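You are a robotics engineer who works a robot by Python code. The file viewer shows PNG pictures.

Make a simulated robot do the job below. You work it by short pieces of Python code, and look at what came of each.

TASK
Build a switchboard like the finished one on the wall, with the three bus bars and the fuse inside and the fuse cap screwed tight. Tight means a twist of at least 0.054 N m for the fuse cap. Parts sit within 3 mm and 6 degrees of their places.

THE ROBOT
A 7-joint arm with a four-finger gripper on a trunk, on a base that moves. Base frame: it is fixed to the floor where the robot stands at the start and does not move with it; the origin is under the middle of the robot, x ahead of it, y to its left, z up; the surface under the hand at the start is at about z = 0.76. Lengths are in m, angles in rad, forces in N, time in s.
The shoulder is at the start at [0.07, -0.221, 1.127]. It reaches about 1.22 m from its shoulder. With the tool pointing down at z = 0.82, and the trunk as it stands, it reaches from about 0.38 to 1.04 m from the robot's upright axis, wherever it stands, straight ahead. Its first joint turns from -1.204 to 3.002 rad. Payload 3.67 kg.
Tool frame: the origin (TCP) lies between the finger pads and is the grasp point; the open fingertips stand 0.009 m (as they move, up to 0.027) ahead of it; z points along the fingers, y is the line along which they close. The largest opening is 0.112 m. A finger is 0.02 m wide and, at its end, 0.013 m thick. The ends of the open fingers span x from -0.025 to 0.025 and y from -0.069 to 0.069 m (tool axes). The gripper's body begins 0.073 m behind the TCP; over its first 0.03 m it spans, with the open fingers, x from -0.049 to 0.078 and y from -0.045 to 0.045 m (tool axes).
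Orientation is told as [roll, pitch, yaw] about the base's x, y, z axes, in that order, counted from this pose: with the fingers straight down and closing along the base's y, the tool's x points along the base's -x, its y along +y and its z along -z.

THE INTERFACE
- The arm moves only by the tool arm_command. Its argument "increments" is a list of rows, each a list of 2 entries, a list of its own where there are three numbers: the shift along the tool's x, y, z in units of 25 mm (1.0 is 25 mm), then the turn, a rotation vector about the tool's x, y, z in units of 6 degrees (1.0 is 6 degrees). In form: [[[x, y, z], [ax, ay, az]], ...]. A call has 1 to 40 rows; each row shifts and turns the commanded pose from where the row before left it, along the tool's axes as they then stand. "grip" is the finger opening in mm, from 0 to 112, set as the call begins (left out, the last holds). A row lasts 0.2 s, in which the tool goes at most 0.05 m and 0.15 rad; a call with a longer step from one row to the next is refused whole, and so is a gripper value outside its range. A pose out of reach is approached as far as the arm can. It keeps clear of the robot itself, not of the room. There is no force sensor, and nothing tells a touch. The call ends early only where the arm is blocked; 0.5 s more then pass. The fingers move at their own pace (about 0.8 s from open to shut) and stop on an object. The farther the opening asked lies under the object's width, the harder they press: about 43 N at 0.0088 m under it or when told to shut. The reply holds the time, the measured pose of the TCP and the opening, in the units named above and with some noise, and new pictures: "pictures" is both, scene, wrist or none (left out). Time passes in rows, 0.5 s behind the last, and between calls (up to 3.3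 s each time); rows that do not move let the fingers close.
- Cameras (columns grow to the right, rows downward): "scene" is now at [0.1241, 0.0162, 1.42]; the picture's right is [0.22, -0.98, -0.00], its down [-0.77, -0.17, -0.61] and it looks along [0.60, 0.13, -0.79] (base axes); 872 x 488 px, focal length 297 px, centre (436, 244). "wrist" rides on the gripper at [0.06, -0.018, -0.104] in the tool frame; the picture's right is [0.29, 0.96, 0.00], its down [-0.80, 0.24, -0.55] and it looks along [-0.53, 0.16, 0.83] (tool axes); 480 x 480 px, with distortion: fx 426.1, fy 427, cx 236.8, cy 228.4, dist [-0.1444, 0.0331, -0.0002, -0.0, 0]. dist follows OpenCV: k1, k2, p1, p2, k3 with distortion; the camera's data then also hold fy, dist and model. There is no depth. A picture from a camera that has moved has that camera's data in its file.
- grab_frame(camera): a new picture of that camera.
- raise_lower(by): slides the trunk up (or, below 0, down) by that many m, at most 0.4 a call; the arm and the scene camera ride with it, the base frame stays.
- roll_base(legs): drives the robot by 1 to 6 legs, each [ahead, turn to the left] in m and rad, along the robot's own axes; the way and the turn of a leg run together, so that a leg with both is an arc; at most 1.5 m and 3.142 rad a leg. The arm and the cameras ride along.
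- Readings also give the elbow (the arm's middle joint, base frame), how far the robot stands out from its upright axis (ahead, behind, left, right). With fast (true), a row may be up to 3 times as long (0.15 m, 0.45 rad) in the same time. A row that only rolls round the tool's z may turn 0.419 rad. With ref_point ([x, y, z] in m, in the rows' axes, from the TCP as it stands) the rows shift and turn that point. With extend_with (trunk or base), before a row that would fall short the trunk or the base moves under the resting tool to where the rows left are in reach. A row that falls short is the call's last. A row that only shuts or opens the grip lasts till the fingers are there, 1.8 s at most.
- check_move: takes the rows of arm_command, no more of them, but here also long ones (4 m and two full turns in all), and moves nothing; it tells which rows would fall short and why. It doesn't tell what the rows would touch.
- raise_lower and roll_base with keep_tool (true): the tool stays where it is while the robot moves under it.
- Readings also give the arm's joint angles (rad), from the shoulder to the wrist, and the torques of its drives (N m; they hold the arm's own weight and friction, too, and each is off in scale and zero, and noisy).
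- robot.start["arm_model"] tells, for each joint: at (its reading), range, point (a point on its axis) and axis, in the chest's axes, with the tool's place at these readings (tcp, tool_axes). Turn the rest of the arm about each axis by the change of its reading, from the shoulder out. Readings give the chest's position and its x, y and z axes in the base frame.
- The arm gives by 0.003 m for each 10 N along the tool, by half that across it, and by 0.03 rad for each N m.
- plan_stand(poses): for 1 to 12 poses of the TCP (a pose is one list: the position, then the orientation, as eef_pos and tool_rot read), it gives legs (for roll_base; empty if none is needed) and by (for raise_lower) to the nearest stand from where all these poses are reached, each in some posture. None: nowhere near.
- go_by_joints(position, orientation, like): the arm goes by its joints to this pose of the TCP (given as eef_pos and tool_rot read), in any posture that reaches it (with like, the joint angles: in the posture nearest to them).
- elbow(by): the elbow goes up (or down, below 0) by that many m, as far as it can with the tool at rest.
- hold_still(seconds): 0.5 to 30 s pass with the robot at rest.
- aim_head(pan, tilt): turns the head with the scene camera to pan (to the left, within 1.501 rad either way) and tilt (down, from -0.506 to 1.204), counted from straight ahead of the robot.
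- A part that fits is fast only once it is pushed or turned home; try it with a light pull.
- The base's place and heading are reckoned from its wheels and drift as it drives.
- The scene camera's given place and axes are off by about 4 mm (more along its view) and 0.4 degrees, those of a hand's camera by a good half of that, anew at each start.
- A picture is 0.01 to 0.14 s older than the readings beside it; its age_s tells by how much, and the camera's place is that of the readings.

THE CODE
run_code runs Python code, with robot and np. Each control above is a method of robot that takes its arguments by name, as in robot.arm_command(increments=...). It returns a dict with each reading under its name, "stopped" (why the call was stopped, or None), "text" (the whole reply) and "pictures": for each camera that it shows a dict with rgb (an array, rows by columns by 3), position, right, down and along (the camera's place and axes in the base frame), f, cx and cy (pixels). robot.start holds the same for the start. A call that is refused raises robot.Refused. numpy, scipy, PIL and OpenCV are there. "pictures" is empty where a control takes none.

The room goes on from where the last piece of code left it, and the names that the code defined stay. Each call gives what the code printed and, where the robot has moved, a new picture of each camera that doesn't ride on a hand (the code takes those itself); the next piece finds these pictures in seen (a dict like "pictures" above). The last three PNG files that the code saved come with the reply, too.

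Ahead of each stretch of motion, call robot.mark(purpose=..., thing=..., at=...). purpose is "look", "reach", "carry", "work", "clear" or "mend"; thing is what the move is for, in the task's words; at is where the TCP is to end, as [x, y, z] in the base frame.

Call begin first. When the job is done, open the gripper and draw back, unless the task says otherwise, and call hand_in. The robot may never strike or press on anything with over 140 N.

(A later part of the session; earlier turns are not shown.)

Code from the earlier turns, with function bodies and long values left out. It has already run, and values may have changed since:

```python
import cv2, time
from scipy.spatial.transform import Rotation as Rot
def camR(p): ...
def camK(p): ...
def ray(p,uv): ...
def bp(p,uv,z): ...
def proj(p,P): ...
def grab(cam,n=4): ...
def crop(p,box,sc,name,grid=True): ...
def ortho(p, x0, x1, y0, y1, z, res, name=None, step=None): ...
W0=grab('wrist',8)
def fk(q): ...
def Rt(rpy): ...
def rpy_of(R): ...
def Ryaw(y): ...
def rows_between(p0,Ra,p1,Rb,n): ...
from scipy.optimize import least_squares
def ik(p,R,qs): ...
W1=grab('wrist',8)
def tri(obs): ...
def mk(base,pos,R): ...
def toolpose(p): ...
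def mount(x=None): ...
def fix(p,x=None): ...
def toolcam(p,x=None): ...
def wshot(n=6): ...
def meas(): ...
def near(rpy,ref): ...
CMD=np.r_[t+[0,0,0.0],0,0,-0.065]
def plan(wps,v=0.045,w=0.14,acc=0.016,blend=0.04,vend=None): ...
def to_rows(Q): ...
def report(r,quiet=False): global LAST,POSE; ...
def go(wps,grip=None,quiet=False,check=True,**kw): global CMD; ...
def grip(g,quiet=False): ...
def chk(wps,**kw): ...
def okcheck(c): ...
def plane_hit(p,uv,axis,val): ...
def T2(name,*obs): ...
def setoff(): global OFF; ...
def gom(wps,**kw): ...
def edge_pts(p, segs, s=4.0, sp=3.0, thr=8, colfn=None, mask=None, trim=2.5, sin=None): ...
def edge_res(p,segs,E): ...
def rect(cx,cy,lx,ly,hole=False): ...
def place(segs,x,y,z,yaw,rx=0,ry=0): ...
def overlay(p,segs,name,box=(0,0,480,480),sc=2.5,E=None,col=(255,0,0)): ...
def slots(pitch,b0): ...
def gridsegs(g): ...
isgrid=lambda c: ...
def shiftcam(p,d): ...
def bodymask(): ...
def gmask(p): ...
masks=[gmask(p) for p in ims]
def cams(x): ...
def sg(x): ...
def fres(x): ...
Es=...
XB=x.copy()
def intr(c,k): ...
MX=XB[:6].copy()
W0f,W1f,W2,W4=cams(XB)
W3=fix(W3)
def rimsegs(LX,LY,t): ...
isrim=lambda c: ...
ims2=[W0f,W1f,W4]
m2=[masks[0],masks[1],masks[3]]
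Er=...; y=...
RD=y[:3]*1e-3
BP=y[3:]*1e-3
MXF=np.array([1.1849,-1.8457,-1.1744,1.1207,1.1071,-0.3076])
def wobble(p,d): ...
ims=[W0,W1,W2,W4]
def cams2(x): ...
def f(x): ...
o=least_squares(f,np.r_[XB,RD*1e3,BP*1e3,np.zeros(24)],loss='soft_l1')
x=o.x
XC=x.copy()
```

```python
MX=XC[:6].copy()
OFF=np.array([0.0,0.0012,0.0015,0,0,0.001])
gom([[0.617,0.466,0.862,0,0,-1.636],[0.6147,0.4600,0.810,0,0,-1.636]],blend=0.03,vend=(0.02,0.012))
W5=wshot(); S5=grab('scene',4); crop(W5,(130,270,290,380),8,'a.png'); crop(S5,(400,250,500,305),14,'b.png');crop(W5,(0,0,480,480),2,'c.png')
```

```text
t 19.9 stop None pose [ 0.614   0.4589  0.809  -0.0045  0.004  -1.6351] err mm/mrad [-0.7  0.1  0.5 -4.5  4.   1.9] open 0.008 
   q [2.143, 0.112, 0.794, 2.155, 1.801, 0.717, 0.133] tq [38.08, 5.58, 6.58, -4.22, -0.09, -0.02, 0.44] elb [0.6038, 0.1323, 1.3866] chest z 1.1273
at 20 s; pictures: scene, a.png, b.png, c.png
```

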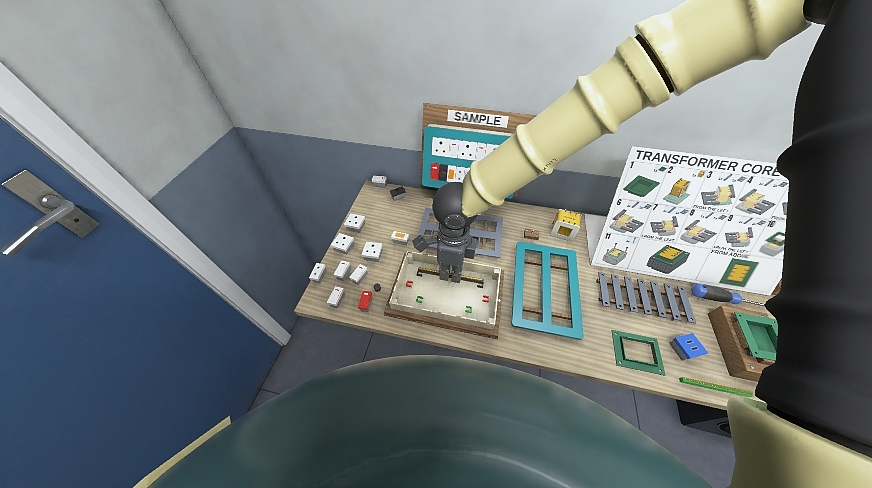

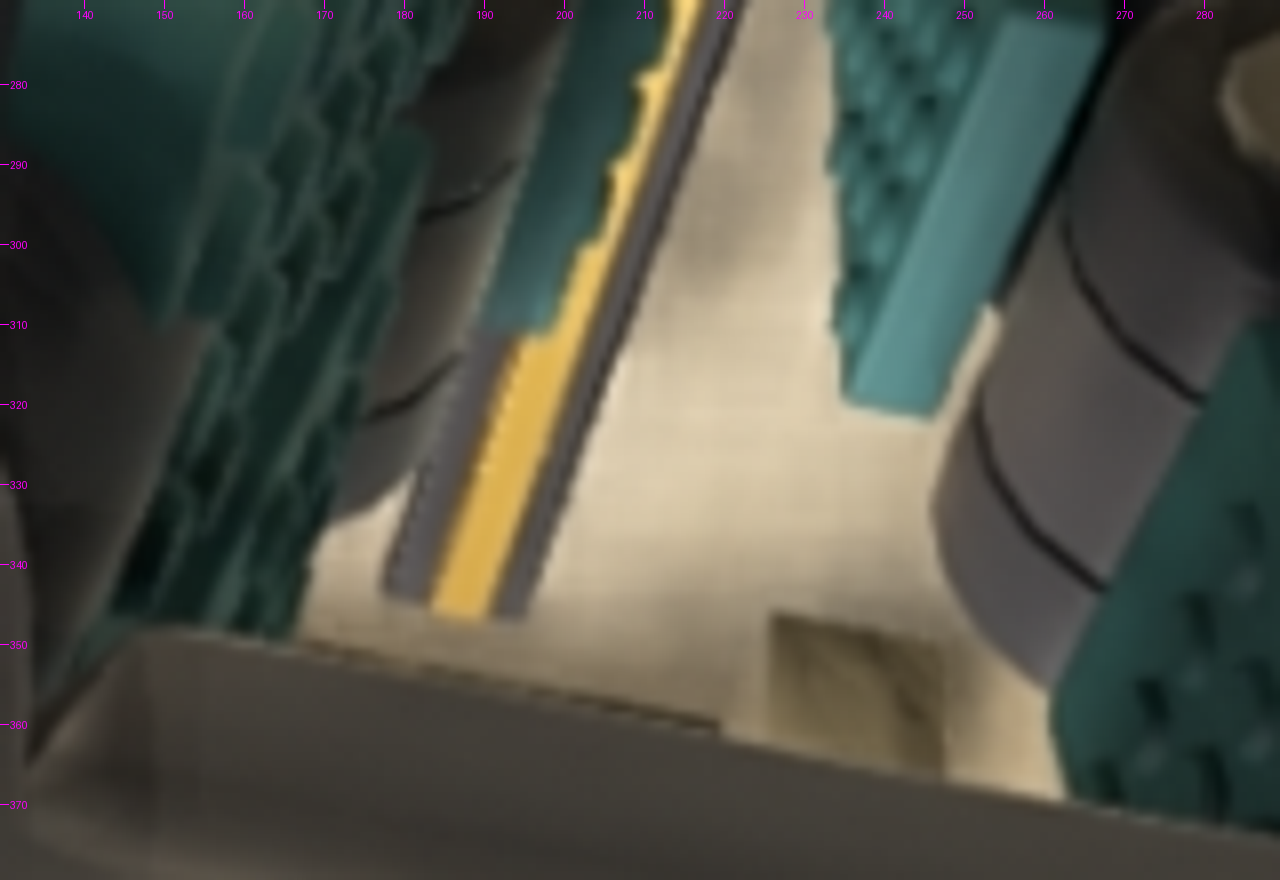

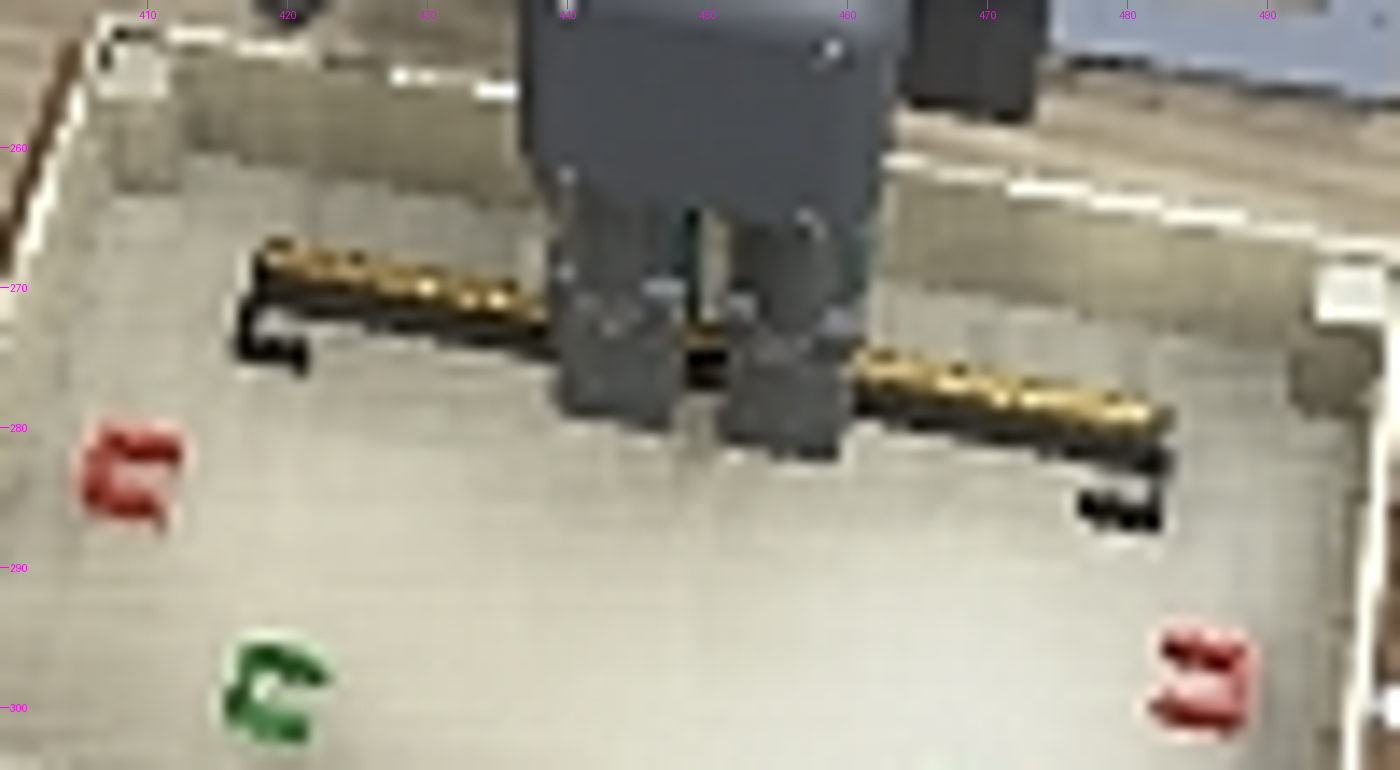

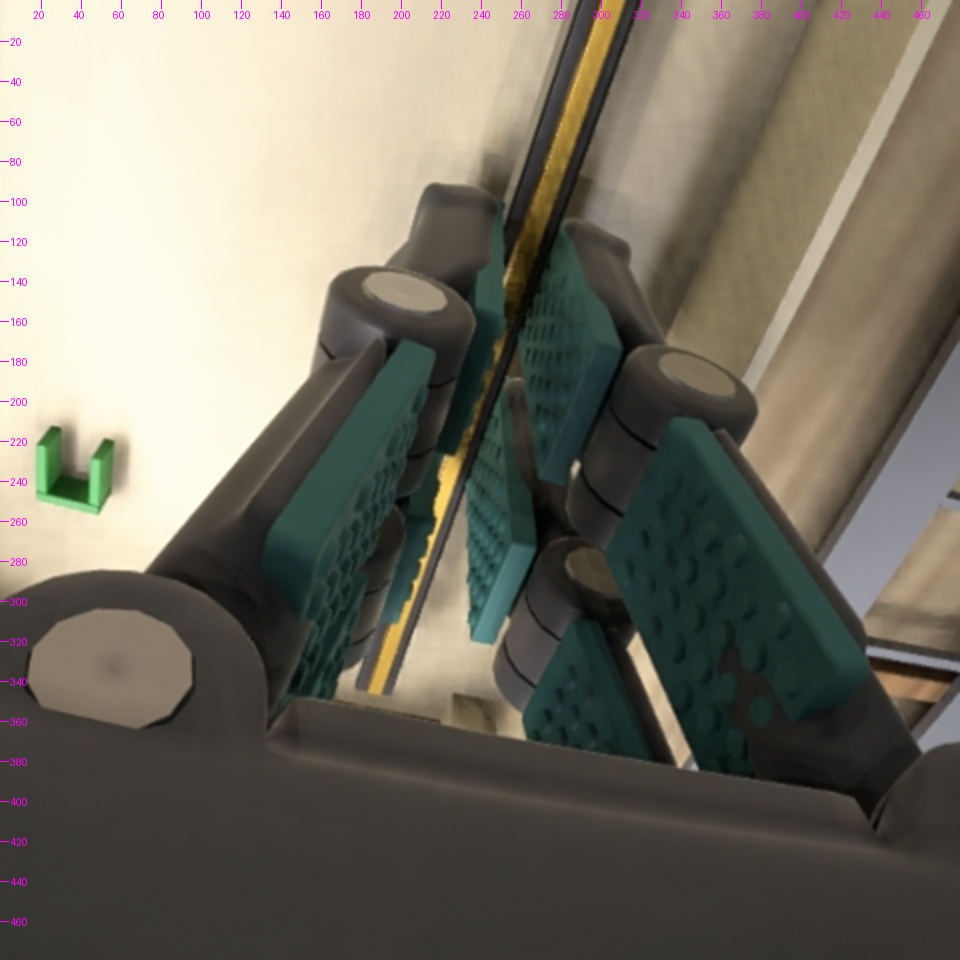

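```python
def poly(c): c=np.c_[np.array(c,float),np.zeros(len(c))]; return np.stack([c,np.roll(c,-1,0)],1)
def clipU(b,L,sgn,wi,t,leg):
    c=np.array([[-wi/2-t,L+t],[-wi/2-t,L-leg],[-wi/2,L-leg],[-wi/2,L],[wi/2,L],[wi/2,L-leg],[wi/2+t,L-leg],[wi/2+t,L+t]])
    c=c*sgn; c[:,0]+=b; return poly(c)
def clipsegs(k,which):
    b,Lk,Lr,Lg,wi,t,leg,z=k
    bb,L={'k':(b,Lk),'r':(0,Lr),'g':(-b,Lg)}[which]
    s_=np.concatenate([clipU(bb,L,1,wi,t,leg),clipU(bb,L,-1,wi,t,leg)]); s_[...,2]=z; return s_
CF={'k':lambda c:c.max()<140 and c.max()-c.min()<25,'r':lambda c:c[0]>c[1]+50,'g':lambda c:c[1]>c[0]+25 and c[1]>140}
VIEWS=[W0,W1,W2,W4,W5]; VM=[gmask(p) for p in VIEWS]
barm=np.zeros((480,480),np.uint8); cv2.line(barm,(303,0),(185,348),1,40); VM[3]=VM[3]|(barm>0); VM[4]=VM[4]|(barm>0)
USE=[('grid','rim','k','r','g'),('grid','rim','k'),('grid',),('grid','rim','k','g'),('grid','rim','g')]
# x: mount6, G6, GP4, drift3, RD3, BP4, clips8, wobble
x=np.r_[XC[:26],35.5,82,97,64,9,2.3,12,777,XC[26:],np.zeros(6)]
def model(x,n):
    if n=='grid': return sg(x)
    if n=='rim': return place(rimsegs(*(x[19:22]*1e-3)),*(x[22:26]*1e-3))
    return place(clipsegs(x[26:34]*1e-3,n),x[22]*1e-3,x[23]*1e-3,0,x[25]*1e-3)
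def vcam(x,i):
    c=wobble(fix(VIEWS[i],x[:6]),x[34+6*i:40+6*i]); return shiftcam(c,x[16:19]*1e-3) if i==0 else c
def detect(c,segs,n,m,s_):
    if n=='grid': return edge_pts(c,segs,s=s_,sin=2,colfn=isgrid,mask=m)
    if n=='rim': return edge_pts(c,segs,s=s_,sin=max(1.5,s_-1.5),colfn=isrim,mask=m,thr=6)
    return edge_pts(c,segs,s=s_,sin=max(1.5,s_-1.5),sp=2,trim=1.5,colfn=CF[n],mask=m if n!='k' else None,thr=6)
SIG={'grid':0.5,'rim':0.8,'k':0.6,'r':0.8,'g':0.5}
def ba(x,ss=(3.5,3,2.5,2.5)):
    for s_ in ss:
        EE=[{n:detect(vcam(x,i),model(x,n),n,VM[i],s_) for n in USE[i]} for i in range(len(VIEWS))]
        if 'k' in EE[3]: EE[3]['k']=EE[3]['k'][EE[3]['k'][:,0]<8]
        def f(x):
            M={n:model(x,n) for n in SIG}; out=[]
            for i,e in enumerate(EE):
                c=vcam(x,i); out+=[edge_res(c,M[n],E)/SIG[n] for n,E in e.items()]
            return np.r_[np.concatenate(out),fres(x)/0.7,x[:3]/2.5,x[3:6]/4,x[16:19]/10,(x[34:].reshape(-1,6)/[.5,.5,.5,4,4,3]).ravel(),(x[28]-97)/5]
        o=least_squares(f,x,loss='soft_l1'); x=o.x
    print('mount',x[:6].round(2),'grid',x[6:16].round(2),'drift',x[16:19].round(2),'\nrim',x[19:26].round(2),'clips',x[26:34].round(2)); print(x[34:].reshape(-1,6).round(1))
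    print([{n:(len(E),round(float(np.median(abs(edge_res(vcam(x,i),model(x,n),E)))),2) if len(E) else 0) for n,E in e.items()} for i,e in enumerate(EE)])
    return x,EE
def allsegs(x): return np.concatenate([model(x,n) for n in SIG])
overlay(vcam(x,4),allsegs(x),'a.png'); overlay(vcam(x,3),allsegs(x),'b.png');overlay(vcam(x,0),allsegs(x),'c.png',box=(280,50,480,270),sc=5)
```

```text
at 20 s; pictures: a.png, b.png, c.png
```

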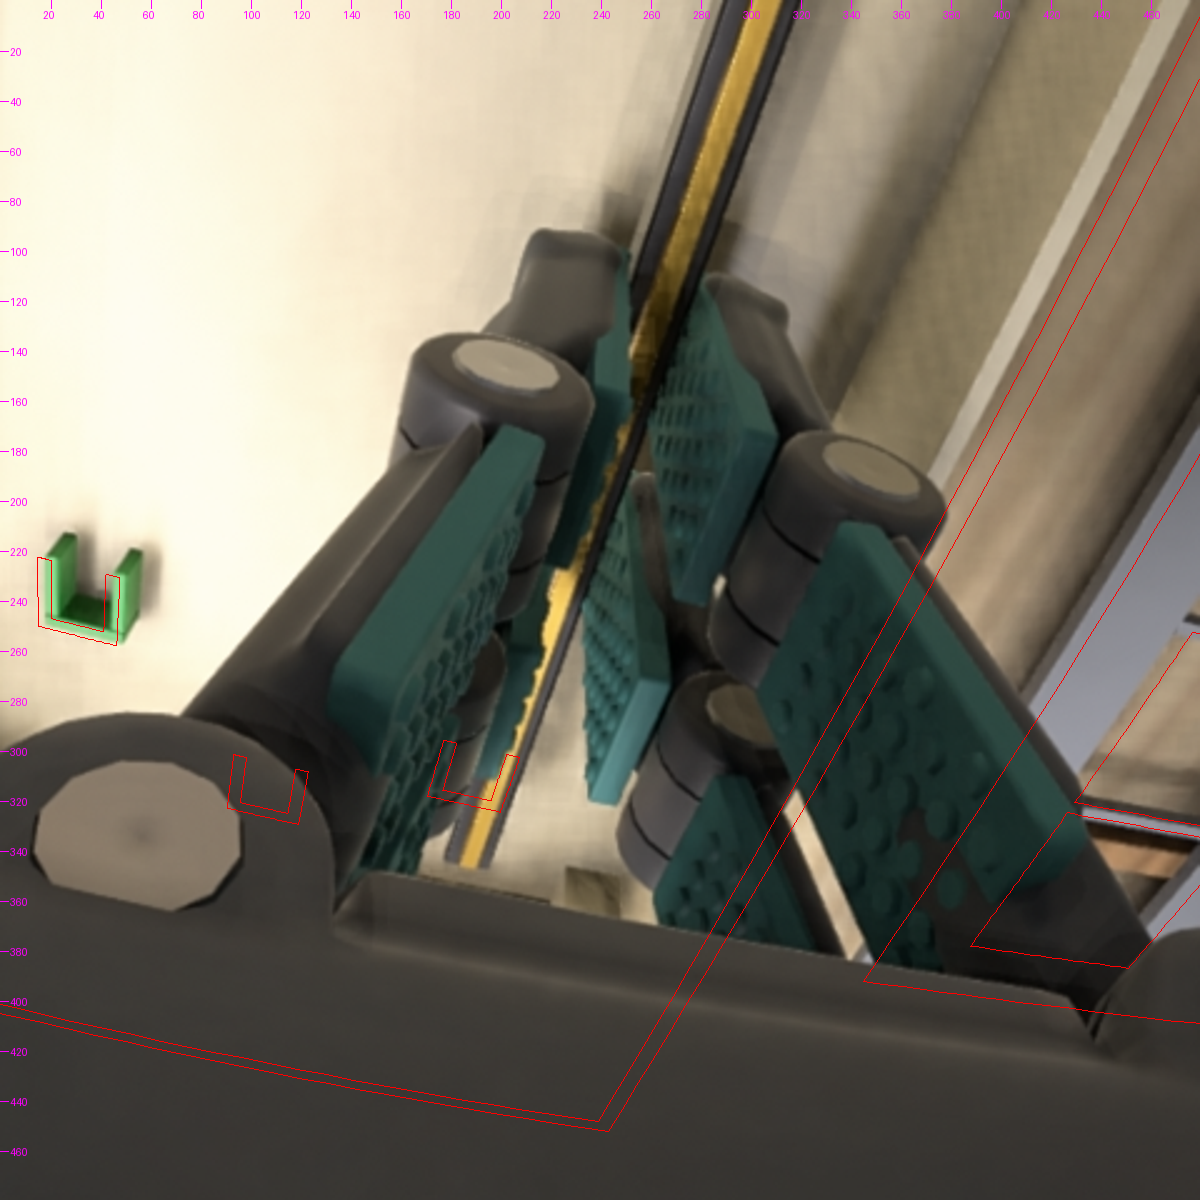

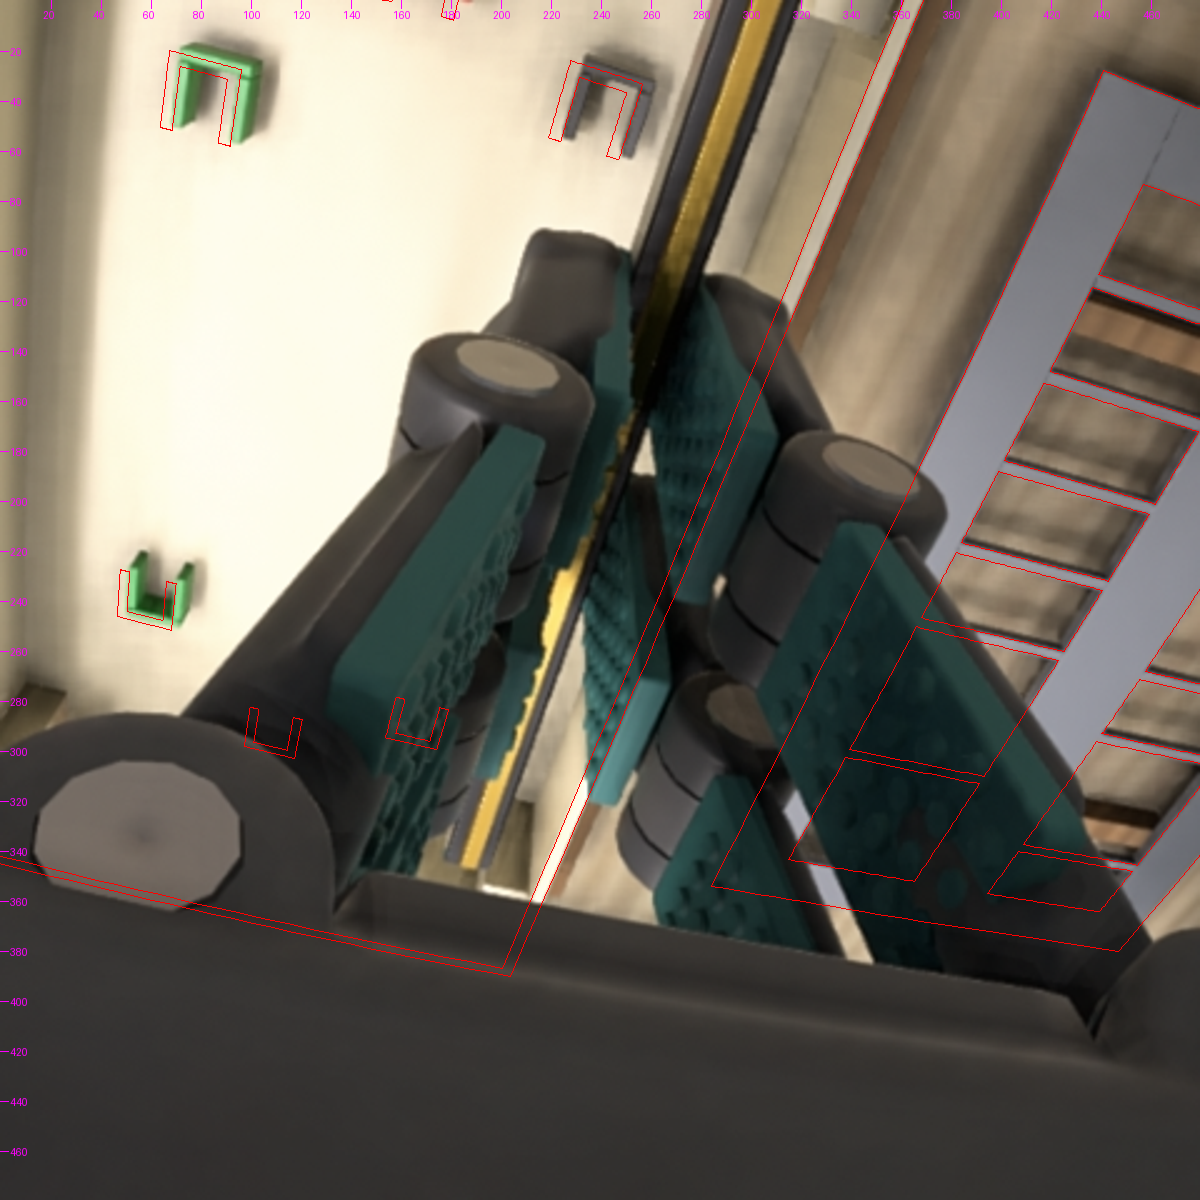

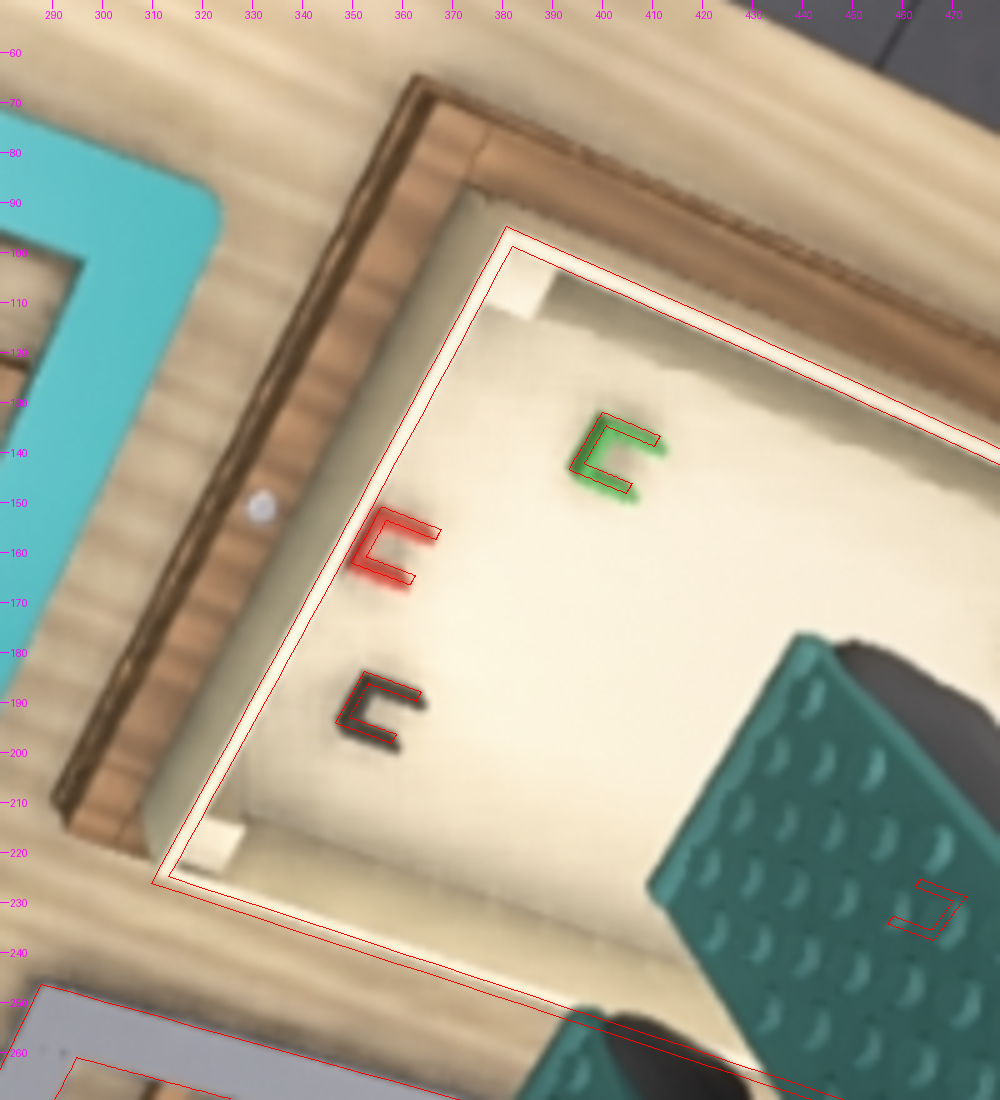

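```python
for z in(0.80,0.805,0.81): print(z,bp(vcam(x,4),[[475.5,0],[378,191],[467,0]],z)[:,:2].ravel(),bp(vcam(x,3),[[369.5,0],[316,135],[216.5,360]],z)[:,:2].ravel(),bp(vcam(x,1),[[196.7,97.6],[0,47.3]],z)[:,:2].ravel())
x[19:26]=[150.5,240,2.8,579.1,463.8,806.5,-62.3]
x,EE=ba(x,(4,3,2.5,2.5,2.5))
overlay(vcam(x,4),allsegs(x),'a.png'); overlay(vcam(x,3),allsegs(x),'b.png');overlay(vcam(x,0),allsegs(x),'c.png',box=(280,50,480,270),sc=5)
```

```text
0.8 [0.6584 0.5285 0.6544 0.4707 0.6562 0.5278] [0.6623 0.5724 0.6597 0.513  0.6482 0.3526] [0.6628 0.5795 0.6524 0.3978]
0.805 [0.6558 0.5282 0.652  0.4729 0.6537 0.5275] [0.6609 0.5724 0.6583 0.5146 0.6471 0.3586] [0.6612 0.5796 0.651  0.4003]
0.81 [0.6532 0.5278 0.6496 0.4751 0.6512 0.5272] [0.6594 0.5724 0.6569 0.5162 0.646  0.3647] [0.6597 0.5798 0.6495 0.4028]
mount [ 1.59 -1.8  -1.06  1.51 -1.8  -0.21] grid [141.92 231.68  22.38  32.77  40.69   2.89 774.94 452.71 773.15 -28.27] drift [ 1.98 -3.43  2.46] 
rim [148.94 239.76   2.93 578.21 463.95 807.43 -62.7 ] clips [ 36.15  81.26  99.91  64.81   9.23   2.33  12.49 774.44]
[[ 0.  -0.  -0.2  3.4  6.6  0.1]
 [-0.4 -0.3  0.6  2.6 -1.6  2.3]
 [ 0.  -0.2 -0.5  0.2  1.5  0.9]
 [ 0.7  0.2 -0.5 -0.8  2.3 -1.5]
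 [-0.1  0.3  1.9  7.4  1.9 -1. ]]
[{'grid': (186, 0.1), 'rim': (214, 0.1), 'k': (24, 1.07), 'r': (27, 0.82), 'g': (18, 0.69)}, {'grid': (210, 0.09), 'rim': (190, 0.16), 'k': (33, 0.76)}, {'grid': (70, 0.1)}, {'grid': (335, 0.07), 'rim': (110, 0.25), 'k': (58, 0.59), 'g': (130, 0.17)}, {'grid': (28, 0.12), 'rim': (0, 0), 'g': (37, 0.06)}]
at 20 s; pictures: a.png, b.png, c.png
```

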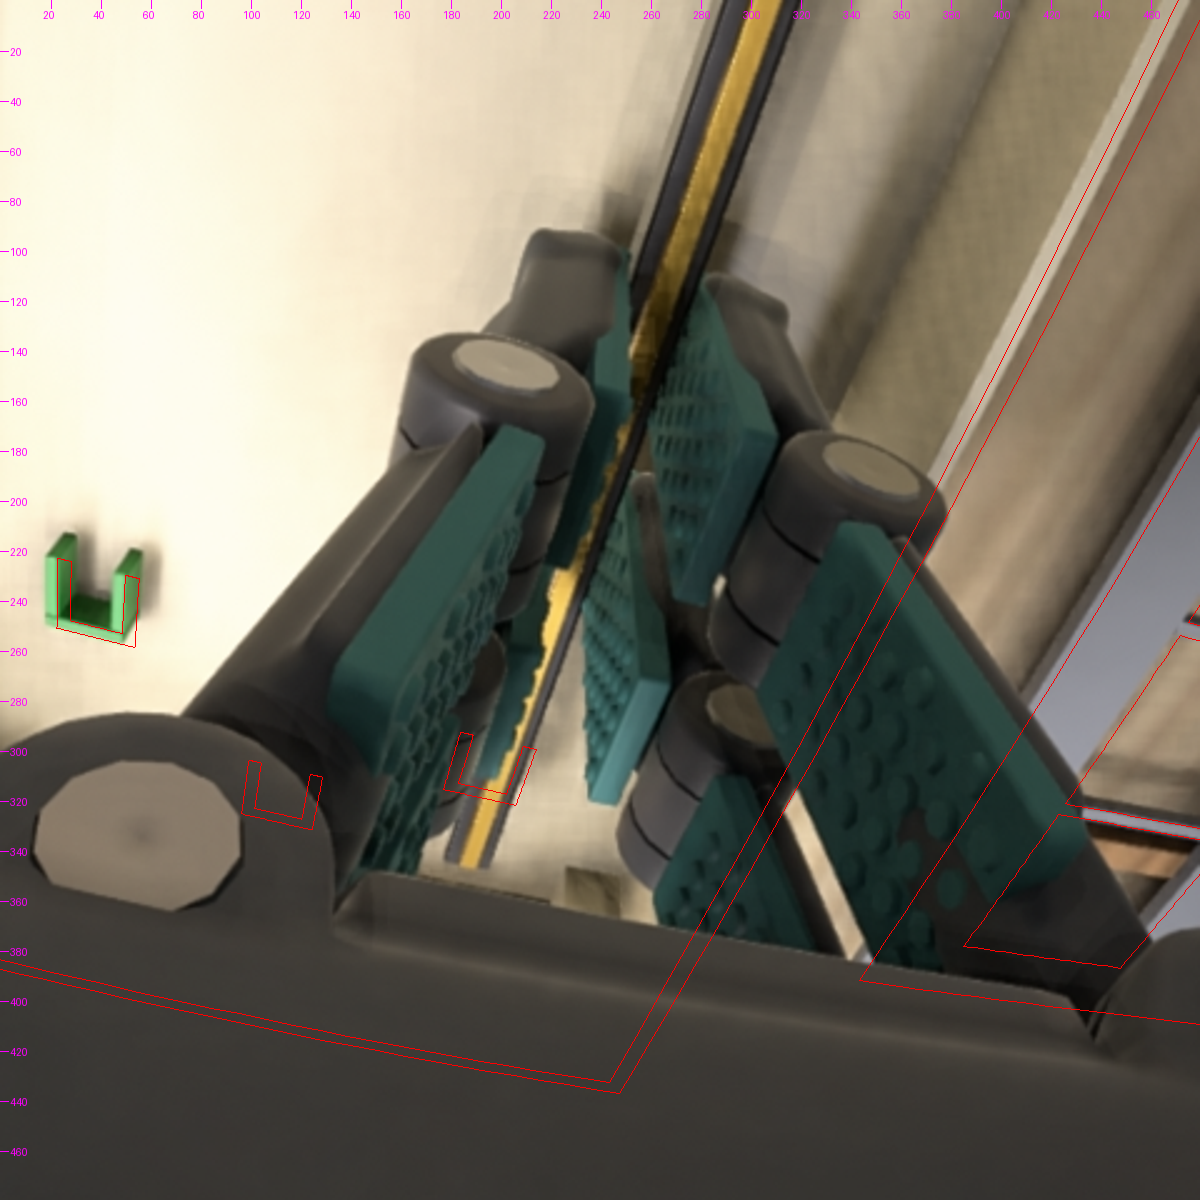

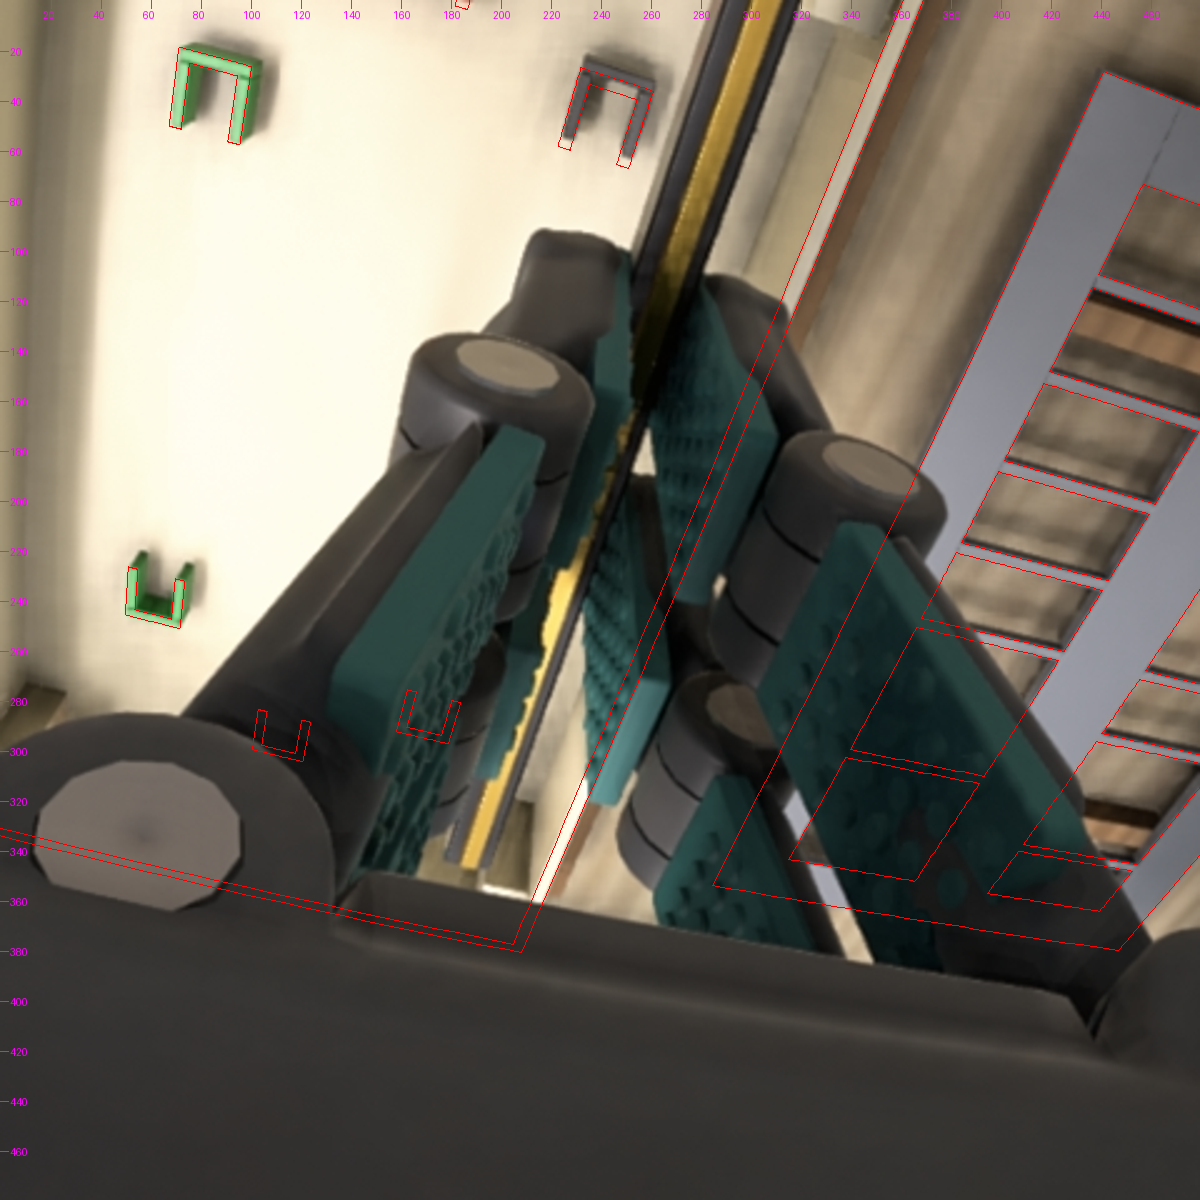

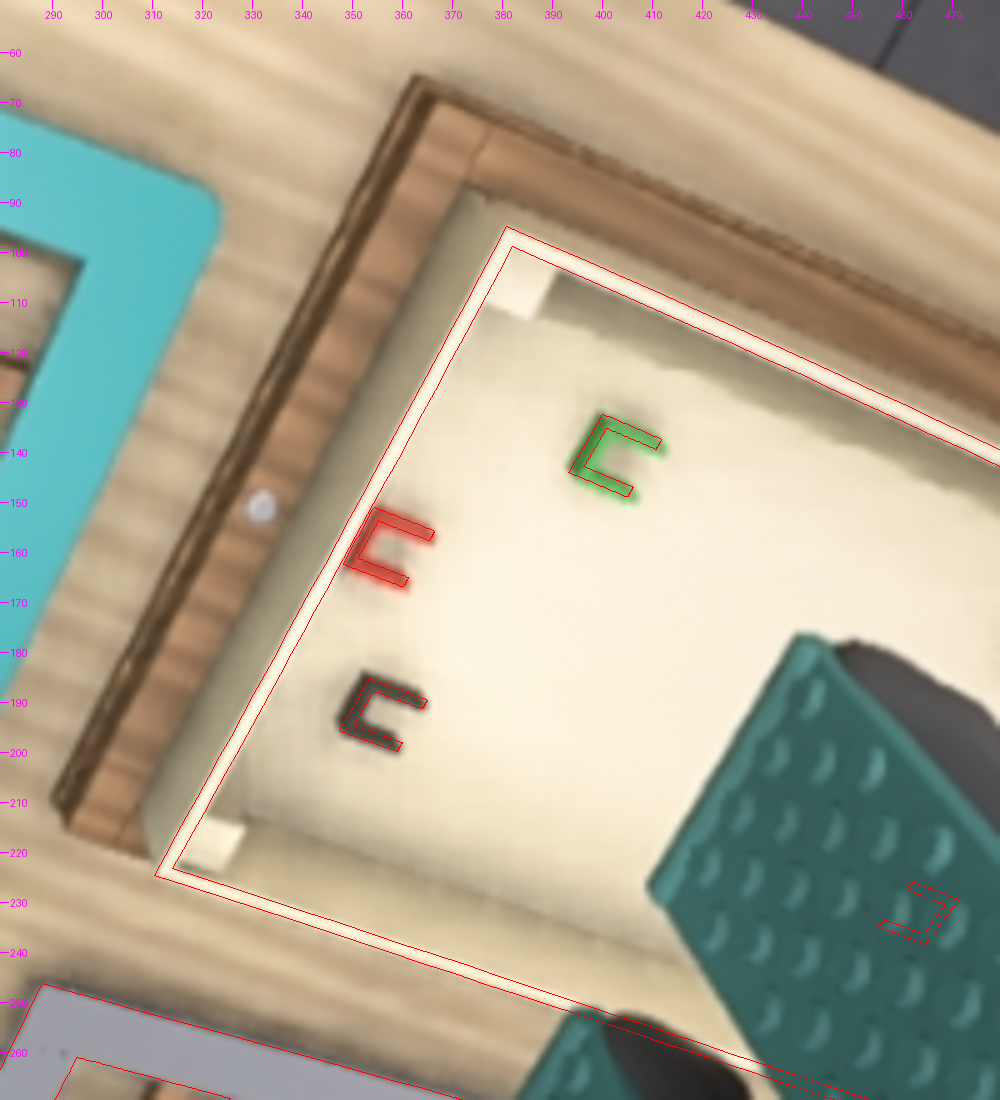

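```python
crop(W5,(5,200,75,270),14,'a.png'); crop(W5,(400,280,480,370),11,'b.png'); crop(W1f,(140,15,190,55),20,'c.png')
```

```text
at 20 s; pictures: a.png, b.png, c.png
```

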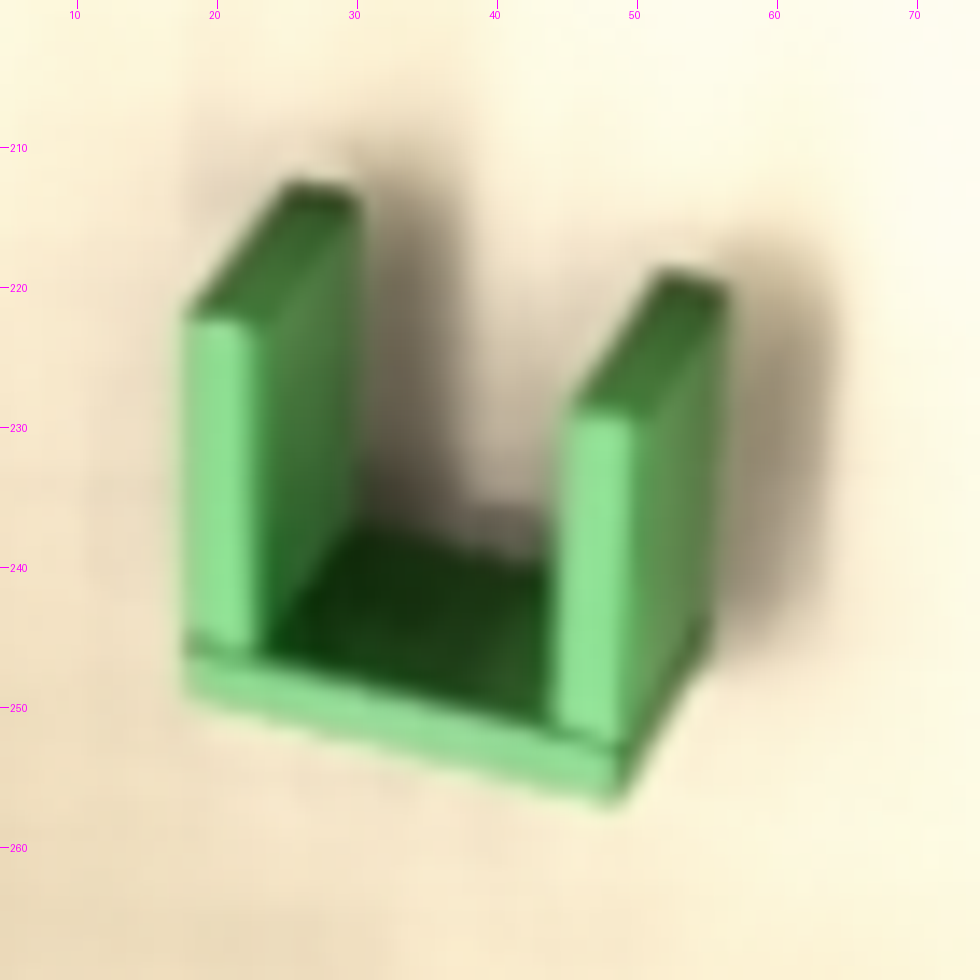

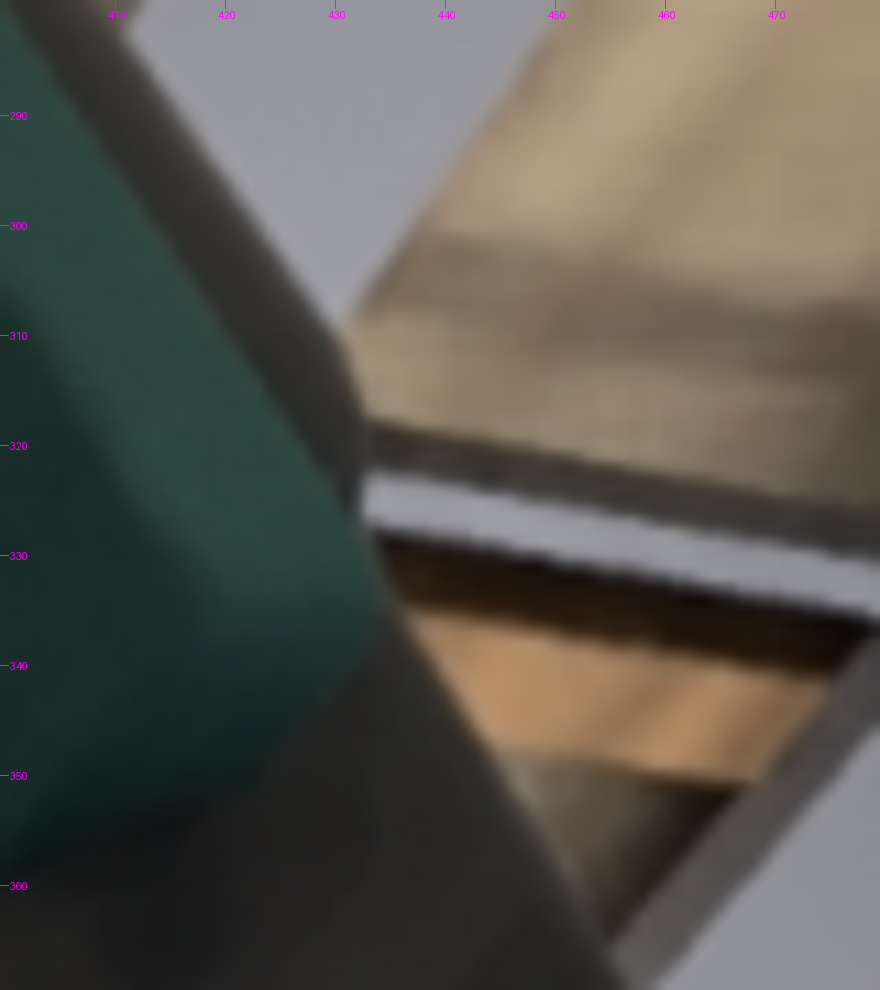

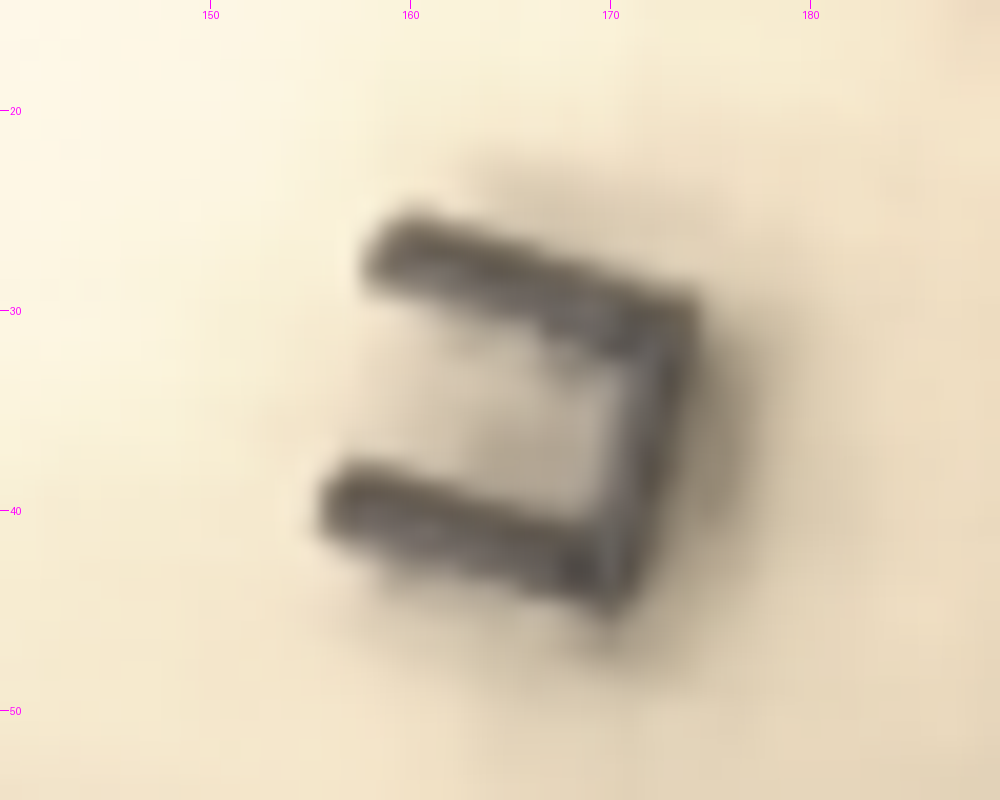

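```python
MP=[(4,'g',15,(17.5,249.3)),(4,'g',8,(49,257.3)),(4,'g',14,(17.7,221.7)),(4,'g',13,(23,223)),(4,'g',12,(23,246.3)),(4,'g',11,(44,251.3)),(4,'g',10,(45,228.2)),(4,'g',9,(50,229.5)),
(3,'k',0,(233.2,23.3)),(3,'k',7,(261.8,32.3)),(3,'k',1,(224.3,54.8)),(3,'k',2,(229.2,56)),(3,'k',5,(247.7,62)),(3,'k',6,(252.7,63.3)),(3,'k',4,(255,35.3)),
(1,'k',7,(170.5,45.4)),(1,'k',6,(155,41.5)),(1,'k',2,(157.4,29.2))]
isrim=lambda c:c[0]>140 and c[1]>130
def ba(x,ss=(3.5,3,2.5,2.5),skip=()):
    for s_ in ss:
        EE=[{n:detect(vcam(x,i),model(x,n),n,VM[i],s_) for n in USE[i] if (i,n) not in skip} for i in range(len(VIEWS))]
        def f(x):
            M={n:model(x,n) for n in SIG}; out=[]; cs=[vcam(x,i) for i in range(len(VIEWS))]
            for c,e in zip(cs,EE): out+=[edge_res(c,M[n],E)/SIG[n] for n,E in e.items()]
            out+=[(proj(cs[i],M[n][k,0])-uv)/0.25 for i,n,k,uv in MP]
            return np.r_[np.concatenate(out),fres(x)/0.7,x[:3]/2.5,x[3:6]/4,x[16:19]/10,(x[34:].reshape(-1,6)/[.5,.5,.5,4,4,3]).ravel(),(x[28]-99)/2]
        o=least_squares(f,x,loss='soft_l1'); x=o.x
    print('mount',x[:6].round(2),'grid',x[6:16].round(2),'drift',x[16:19].round(2),'\nrim',x[19:26].round(2),'clips',x[26:34].round(2)); print(x[34:].reshape(-1,6).round(1))
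    print([{n:(len(E),round(float(np.median(abs(edge_res(vcam(x,i),model(x,n),E)))),2) if len(E) else 0) for n,E in e.items()} for i,e in enumerate(EE)])
    print(np.array([proj(vcam(x,i),model(x,n)[k,0])-uv for i,n,k,uv in MP]).round(1).ravel())
    return x,EE
USE=[('grid','rim'),('grid','rim'),('grid',),('grid','rim','g'),('grid','rim','g')]
x[-6:]=0
x,EE=ba(x,(2.5,),skip=((4,'g'),(4,'grid'),(4,'rim')))
x,EE=ba(x,(4,3,2.5),skip=((4,'g'),))
overlay(vcam(x,4),allsegs(x),'a.png')
def inbox(P,x=None):
    x=XD if x is None else x
    return (np.array(P)-[x[22]*1e-3,x[23]*1e-3,0])@Rot.from_euler('z',x[25]*1e-3).as_matrix()
def frombox(P,x=None):
    x=XD if x is None else x
    return np.array(P,float)@Rot.from_euler('z',x[25]*1e-3).as_matrix().T+[x[22]*1e-3,x[23]*1e-3,0]
XD=x.copy(); c=vcam(x,4)
TC=toolcam(W5,x[:6])
for z in(0.014,0.016):
    Pt=plane_hit(TC,[[186.1,345.4],[305.3,0]],2,z); print(z,Pt.ravel(),inbox(Pt@c['R'].T+c['t']).ravel())
```

```text
mount [ 1.52 -1.33 -1.16  4.44 -1.43  0.59] grid [141.75 231.17  22.31  32.74  40.63   2.85 774.42 452.54 773.85 -28.57] drift [-0.39 -0.6   0.1 ] 
rim [149.89 237.68   2.97 578.72 465.08 804.29 -62.03] clips [ 35.6   81.62  99.    63.8    9.09   2.18  12.22 778.21]
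[[-0.  -0.  -0.2  1.1  2.3  0. ]
 [-0.2  0.2  0.8  3.2 -1.5  0.6]
 [-0.  -0.2 -0.3 -1.9  1.5 -0.1]
 [ 0.1 -0.1 -0.3 -1.8  0.2  0.2]
 [ 0.2  0.1  0.3 -0.6 -1.  -0.3]]
[{'grid': (188, 0.09), 'rim': (214, 0.09)}, {'grid': (211, 0.08), 'rim': (190, 0.15)}, {'grid': (70, 0.11)}, {'grid': (335, 0.06), 'rim': (110, 0.23), 'g': (130, 0.13)}, {}]
[ 0.2  0.1 -0.  -0.1 -0.1 -0.4 -0.1 -0.3 -0.3  0.3  0.   0.6  0.   0.   0.3  0.   0.2 -0.   0.3  0.3  0.  -0.2 -0.4 -0.  -0.  -0.1 -0.6 -0.   0.9
  0.5 -0.1  0.1  0.1 -0.3  0.2 -0.4]
mount [ 1.44 -1.46 -1.17  3.69 -0.81  0.16] grid [142.12 231.69  22.37  32.82  40.75   2.88 774.68 451.78 772.92 -28.96] drift [-0.97 -2.18 -0.43] 
rim [150.24 238.09   2.86 578.54 464.43 803.31 -62.2 ] clips [ 35.73  81.73  99.    63.84   9.19   2.15  12.29 776.87]
[[-0.  -0.  -0.1  1.1  1.9 -0. ]
 [-0.3  0.2  1.   2.1 -1.3 -0.1]
 [-0.  -0.3 -0.5 -1.7  0.9 -0.1]
 [ 0.3 -0.3 -0.8 -2.8  1.  -0.4]
 [ 0.   0.4  1.   2.  -2.7  2. ]]
[{'grid': (186, 0.08), 'rim': (214, 0.14)}, {'grid': (214, 0.08), 'rim': (189, 0.21)}, {'grid': (68, 0.11)}, {'grid': (339, 0.06), 'rim': (111, 0.16), 'g': (129, 0.17)}, {'grid': (91, 0.09), 'rim': (140, 0.09)}]
[ 0.2 -0.  -0.3 -0.3  0.1 -0.3 -0.1 -0.3 -0.4  0.2 -0.1  0.5  0.   0.1  0.2  0.1  0.2 -0.   0.2  0.3 -0.  -0.2 -0.4 -0.1  0.  -0.1 -0.6 -0.   1.
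  0.5 -0.1  0.1  0.  -0.3  0.2 -0.5]
0.014 [-0.0772 -0.0005  0.014   0.0575 -0.0004  0.014 ] [ 0.0358 -0.0796  0.7955  0.0358  0.0551  0.7964]
0.016 [-0.0796 -0.0001  0.016   0.0574 -0.0001  0.016 ] [ 0.0361 -0.0819  0.7935  0.0361  0.0551  0.7944]
at 20 s; pictures: a.png
```

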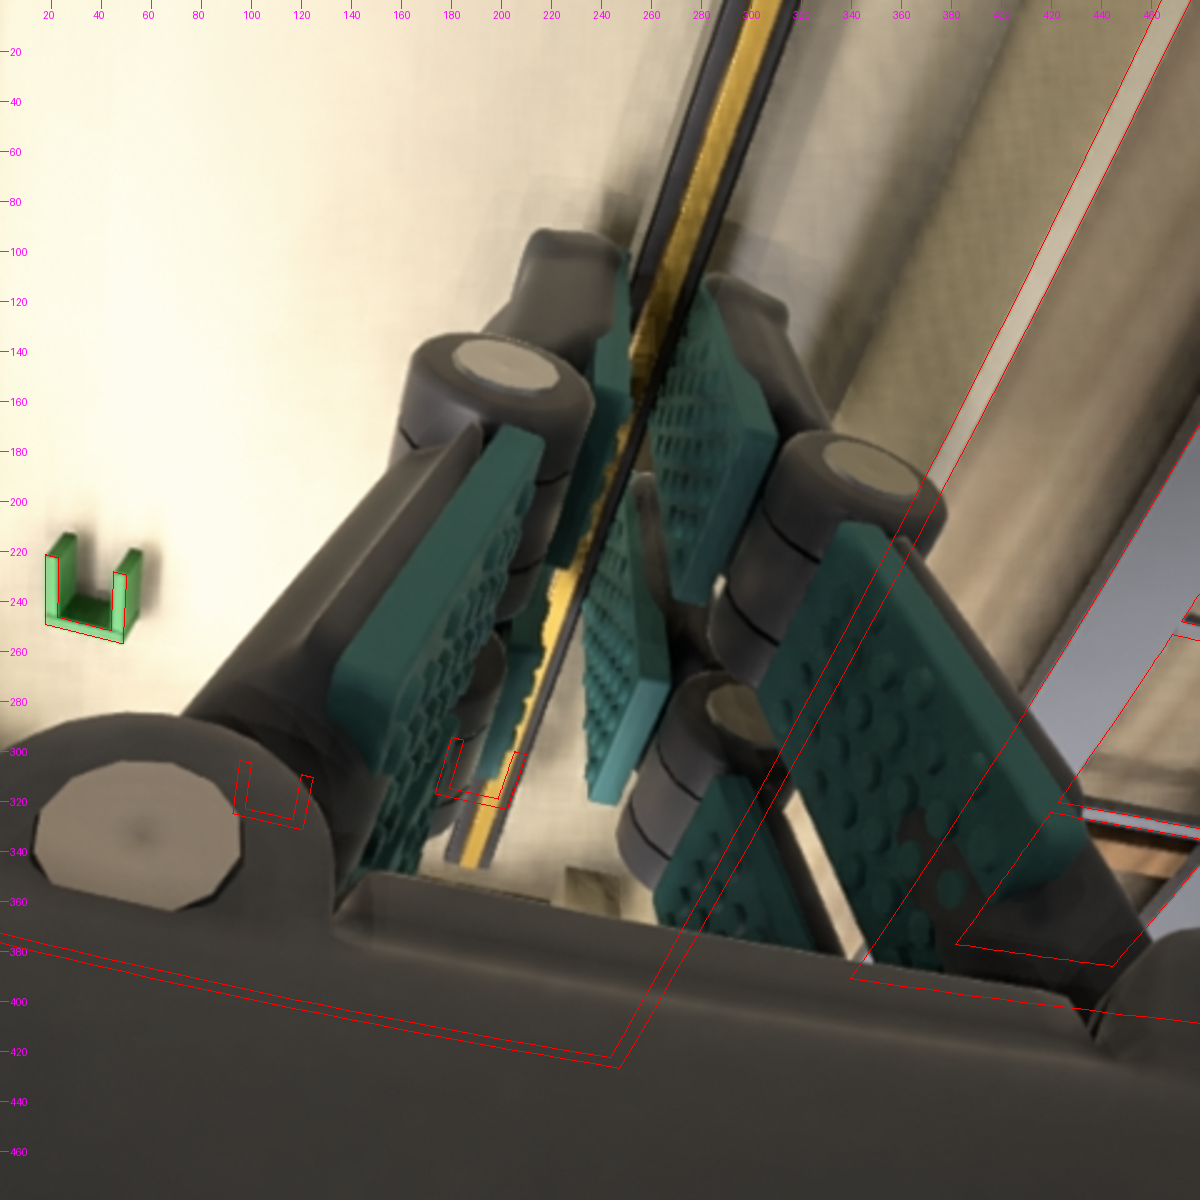

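```python
MX=XD[:6].copy()
print('scene',bp(S5,[[416.3,274],[482.6,286.3]],0.773).mean(0),bp(S5,[[417.6,269.5],[483.3,280.7]],0.789).mean(0))
c=vcam(XD,4); top=bp(c,[20.3,222.3],0.7769); print('floor',top,plane_hit(c,[27.5,212.8],1,top[1]))
def rel(dx=0,dy=0,dz=0,dyaw=0,dr=0,dp=0): return CMD+np.array([dx,dy,dz,dr,dp,dyaw])
go(rel(dx=-0.0001,dz=-0.010),v=0.006)
W6=wshot(); crop(W6,(0,0,480,480),2,'a.png'); crop(grab('scene',2),(400,250,500,305),14,'b.png')
```

```text
scene [0.6115 0.4567 0.773 ] [0.6167 0.4553 0.789 ]
floor [0.534  0.4155 0.7769] [0.534  0.4155 0.7696]
t 20.9 stop None pose [ 0.6144  0.4595  0.8011 -0.0044  0.0022 -1.6349] err mm/mrad [-0.2  0.7  2.6 -4.4  2.2  2.1] open 0.008 
   q [2.131, 0.103, 0.784, 2.154, 1.782, 0.707, 0.147] tq [37.2, 5.75, 6.14, -4.26, -0.03, 0.09, 0.41] elb [0.6059, 0.1383, 1.384] chest z 1.1273
at 21 s; pictures: scene, a.png, b.png
```

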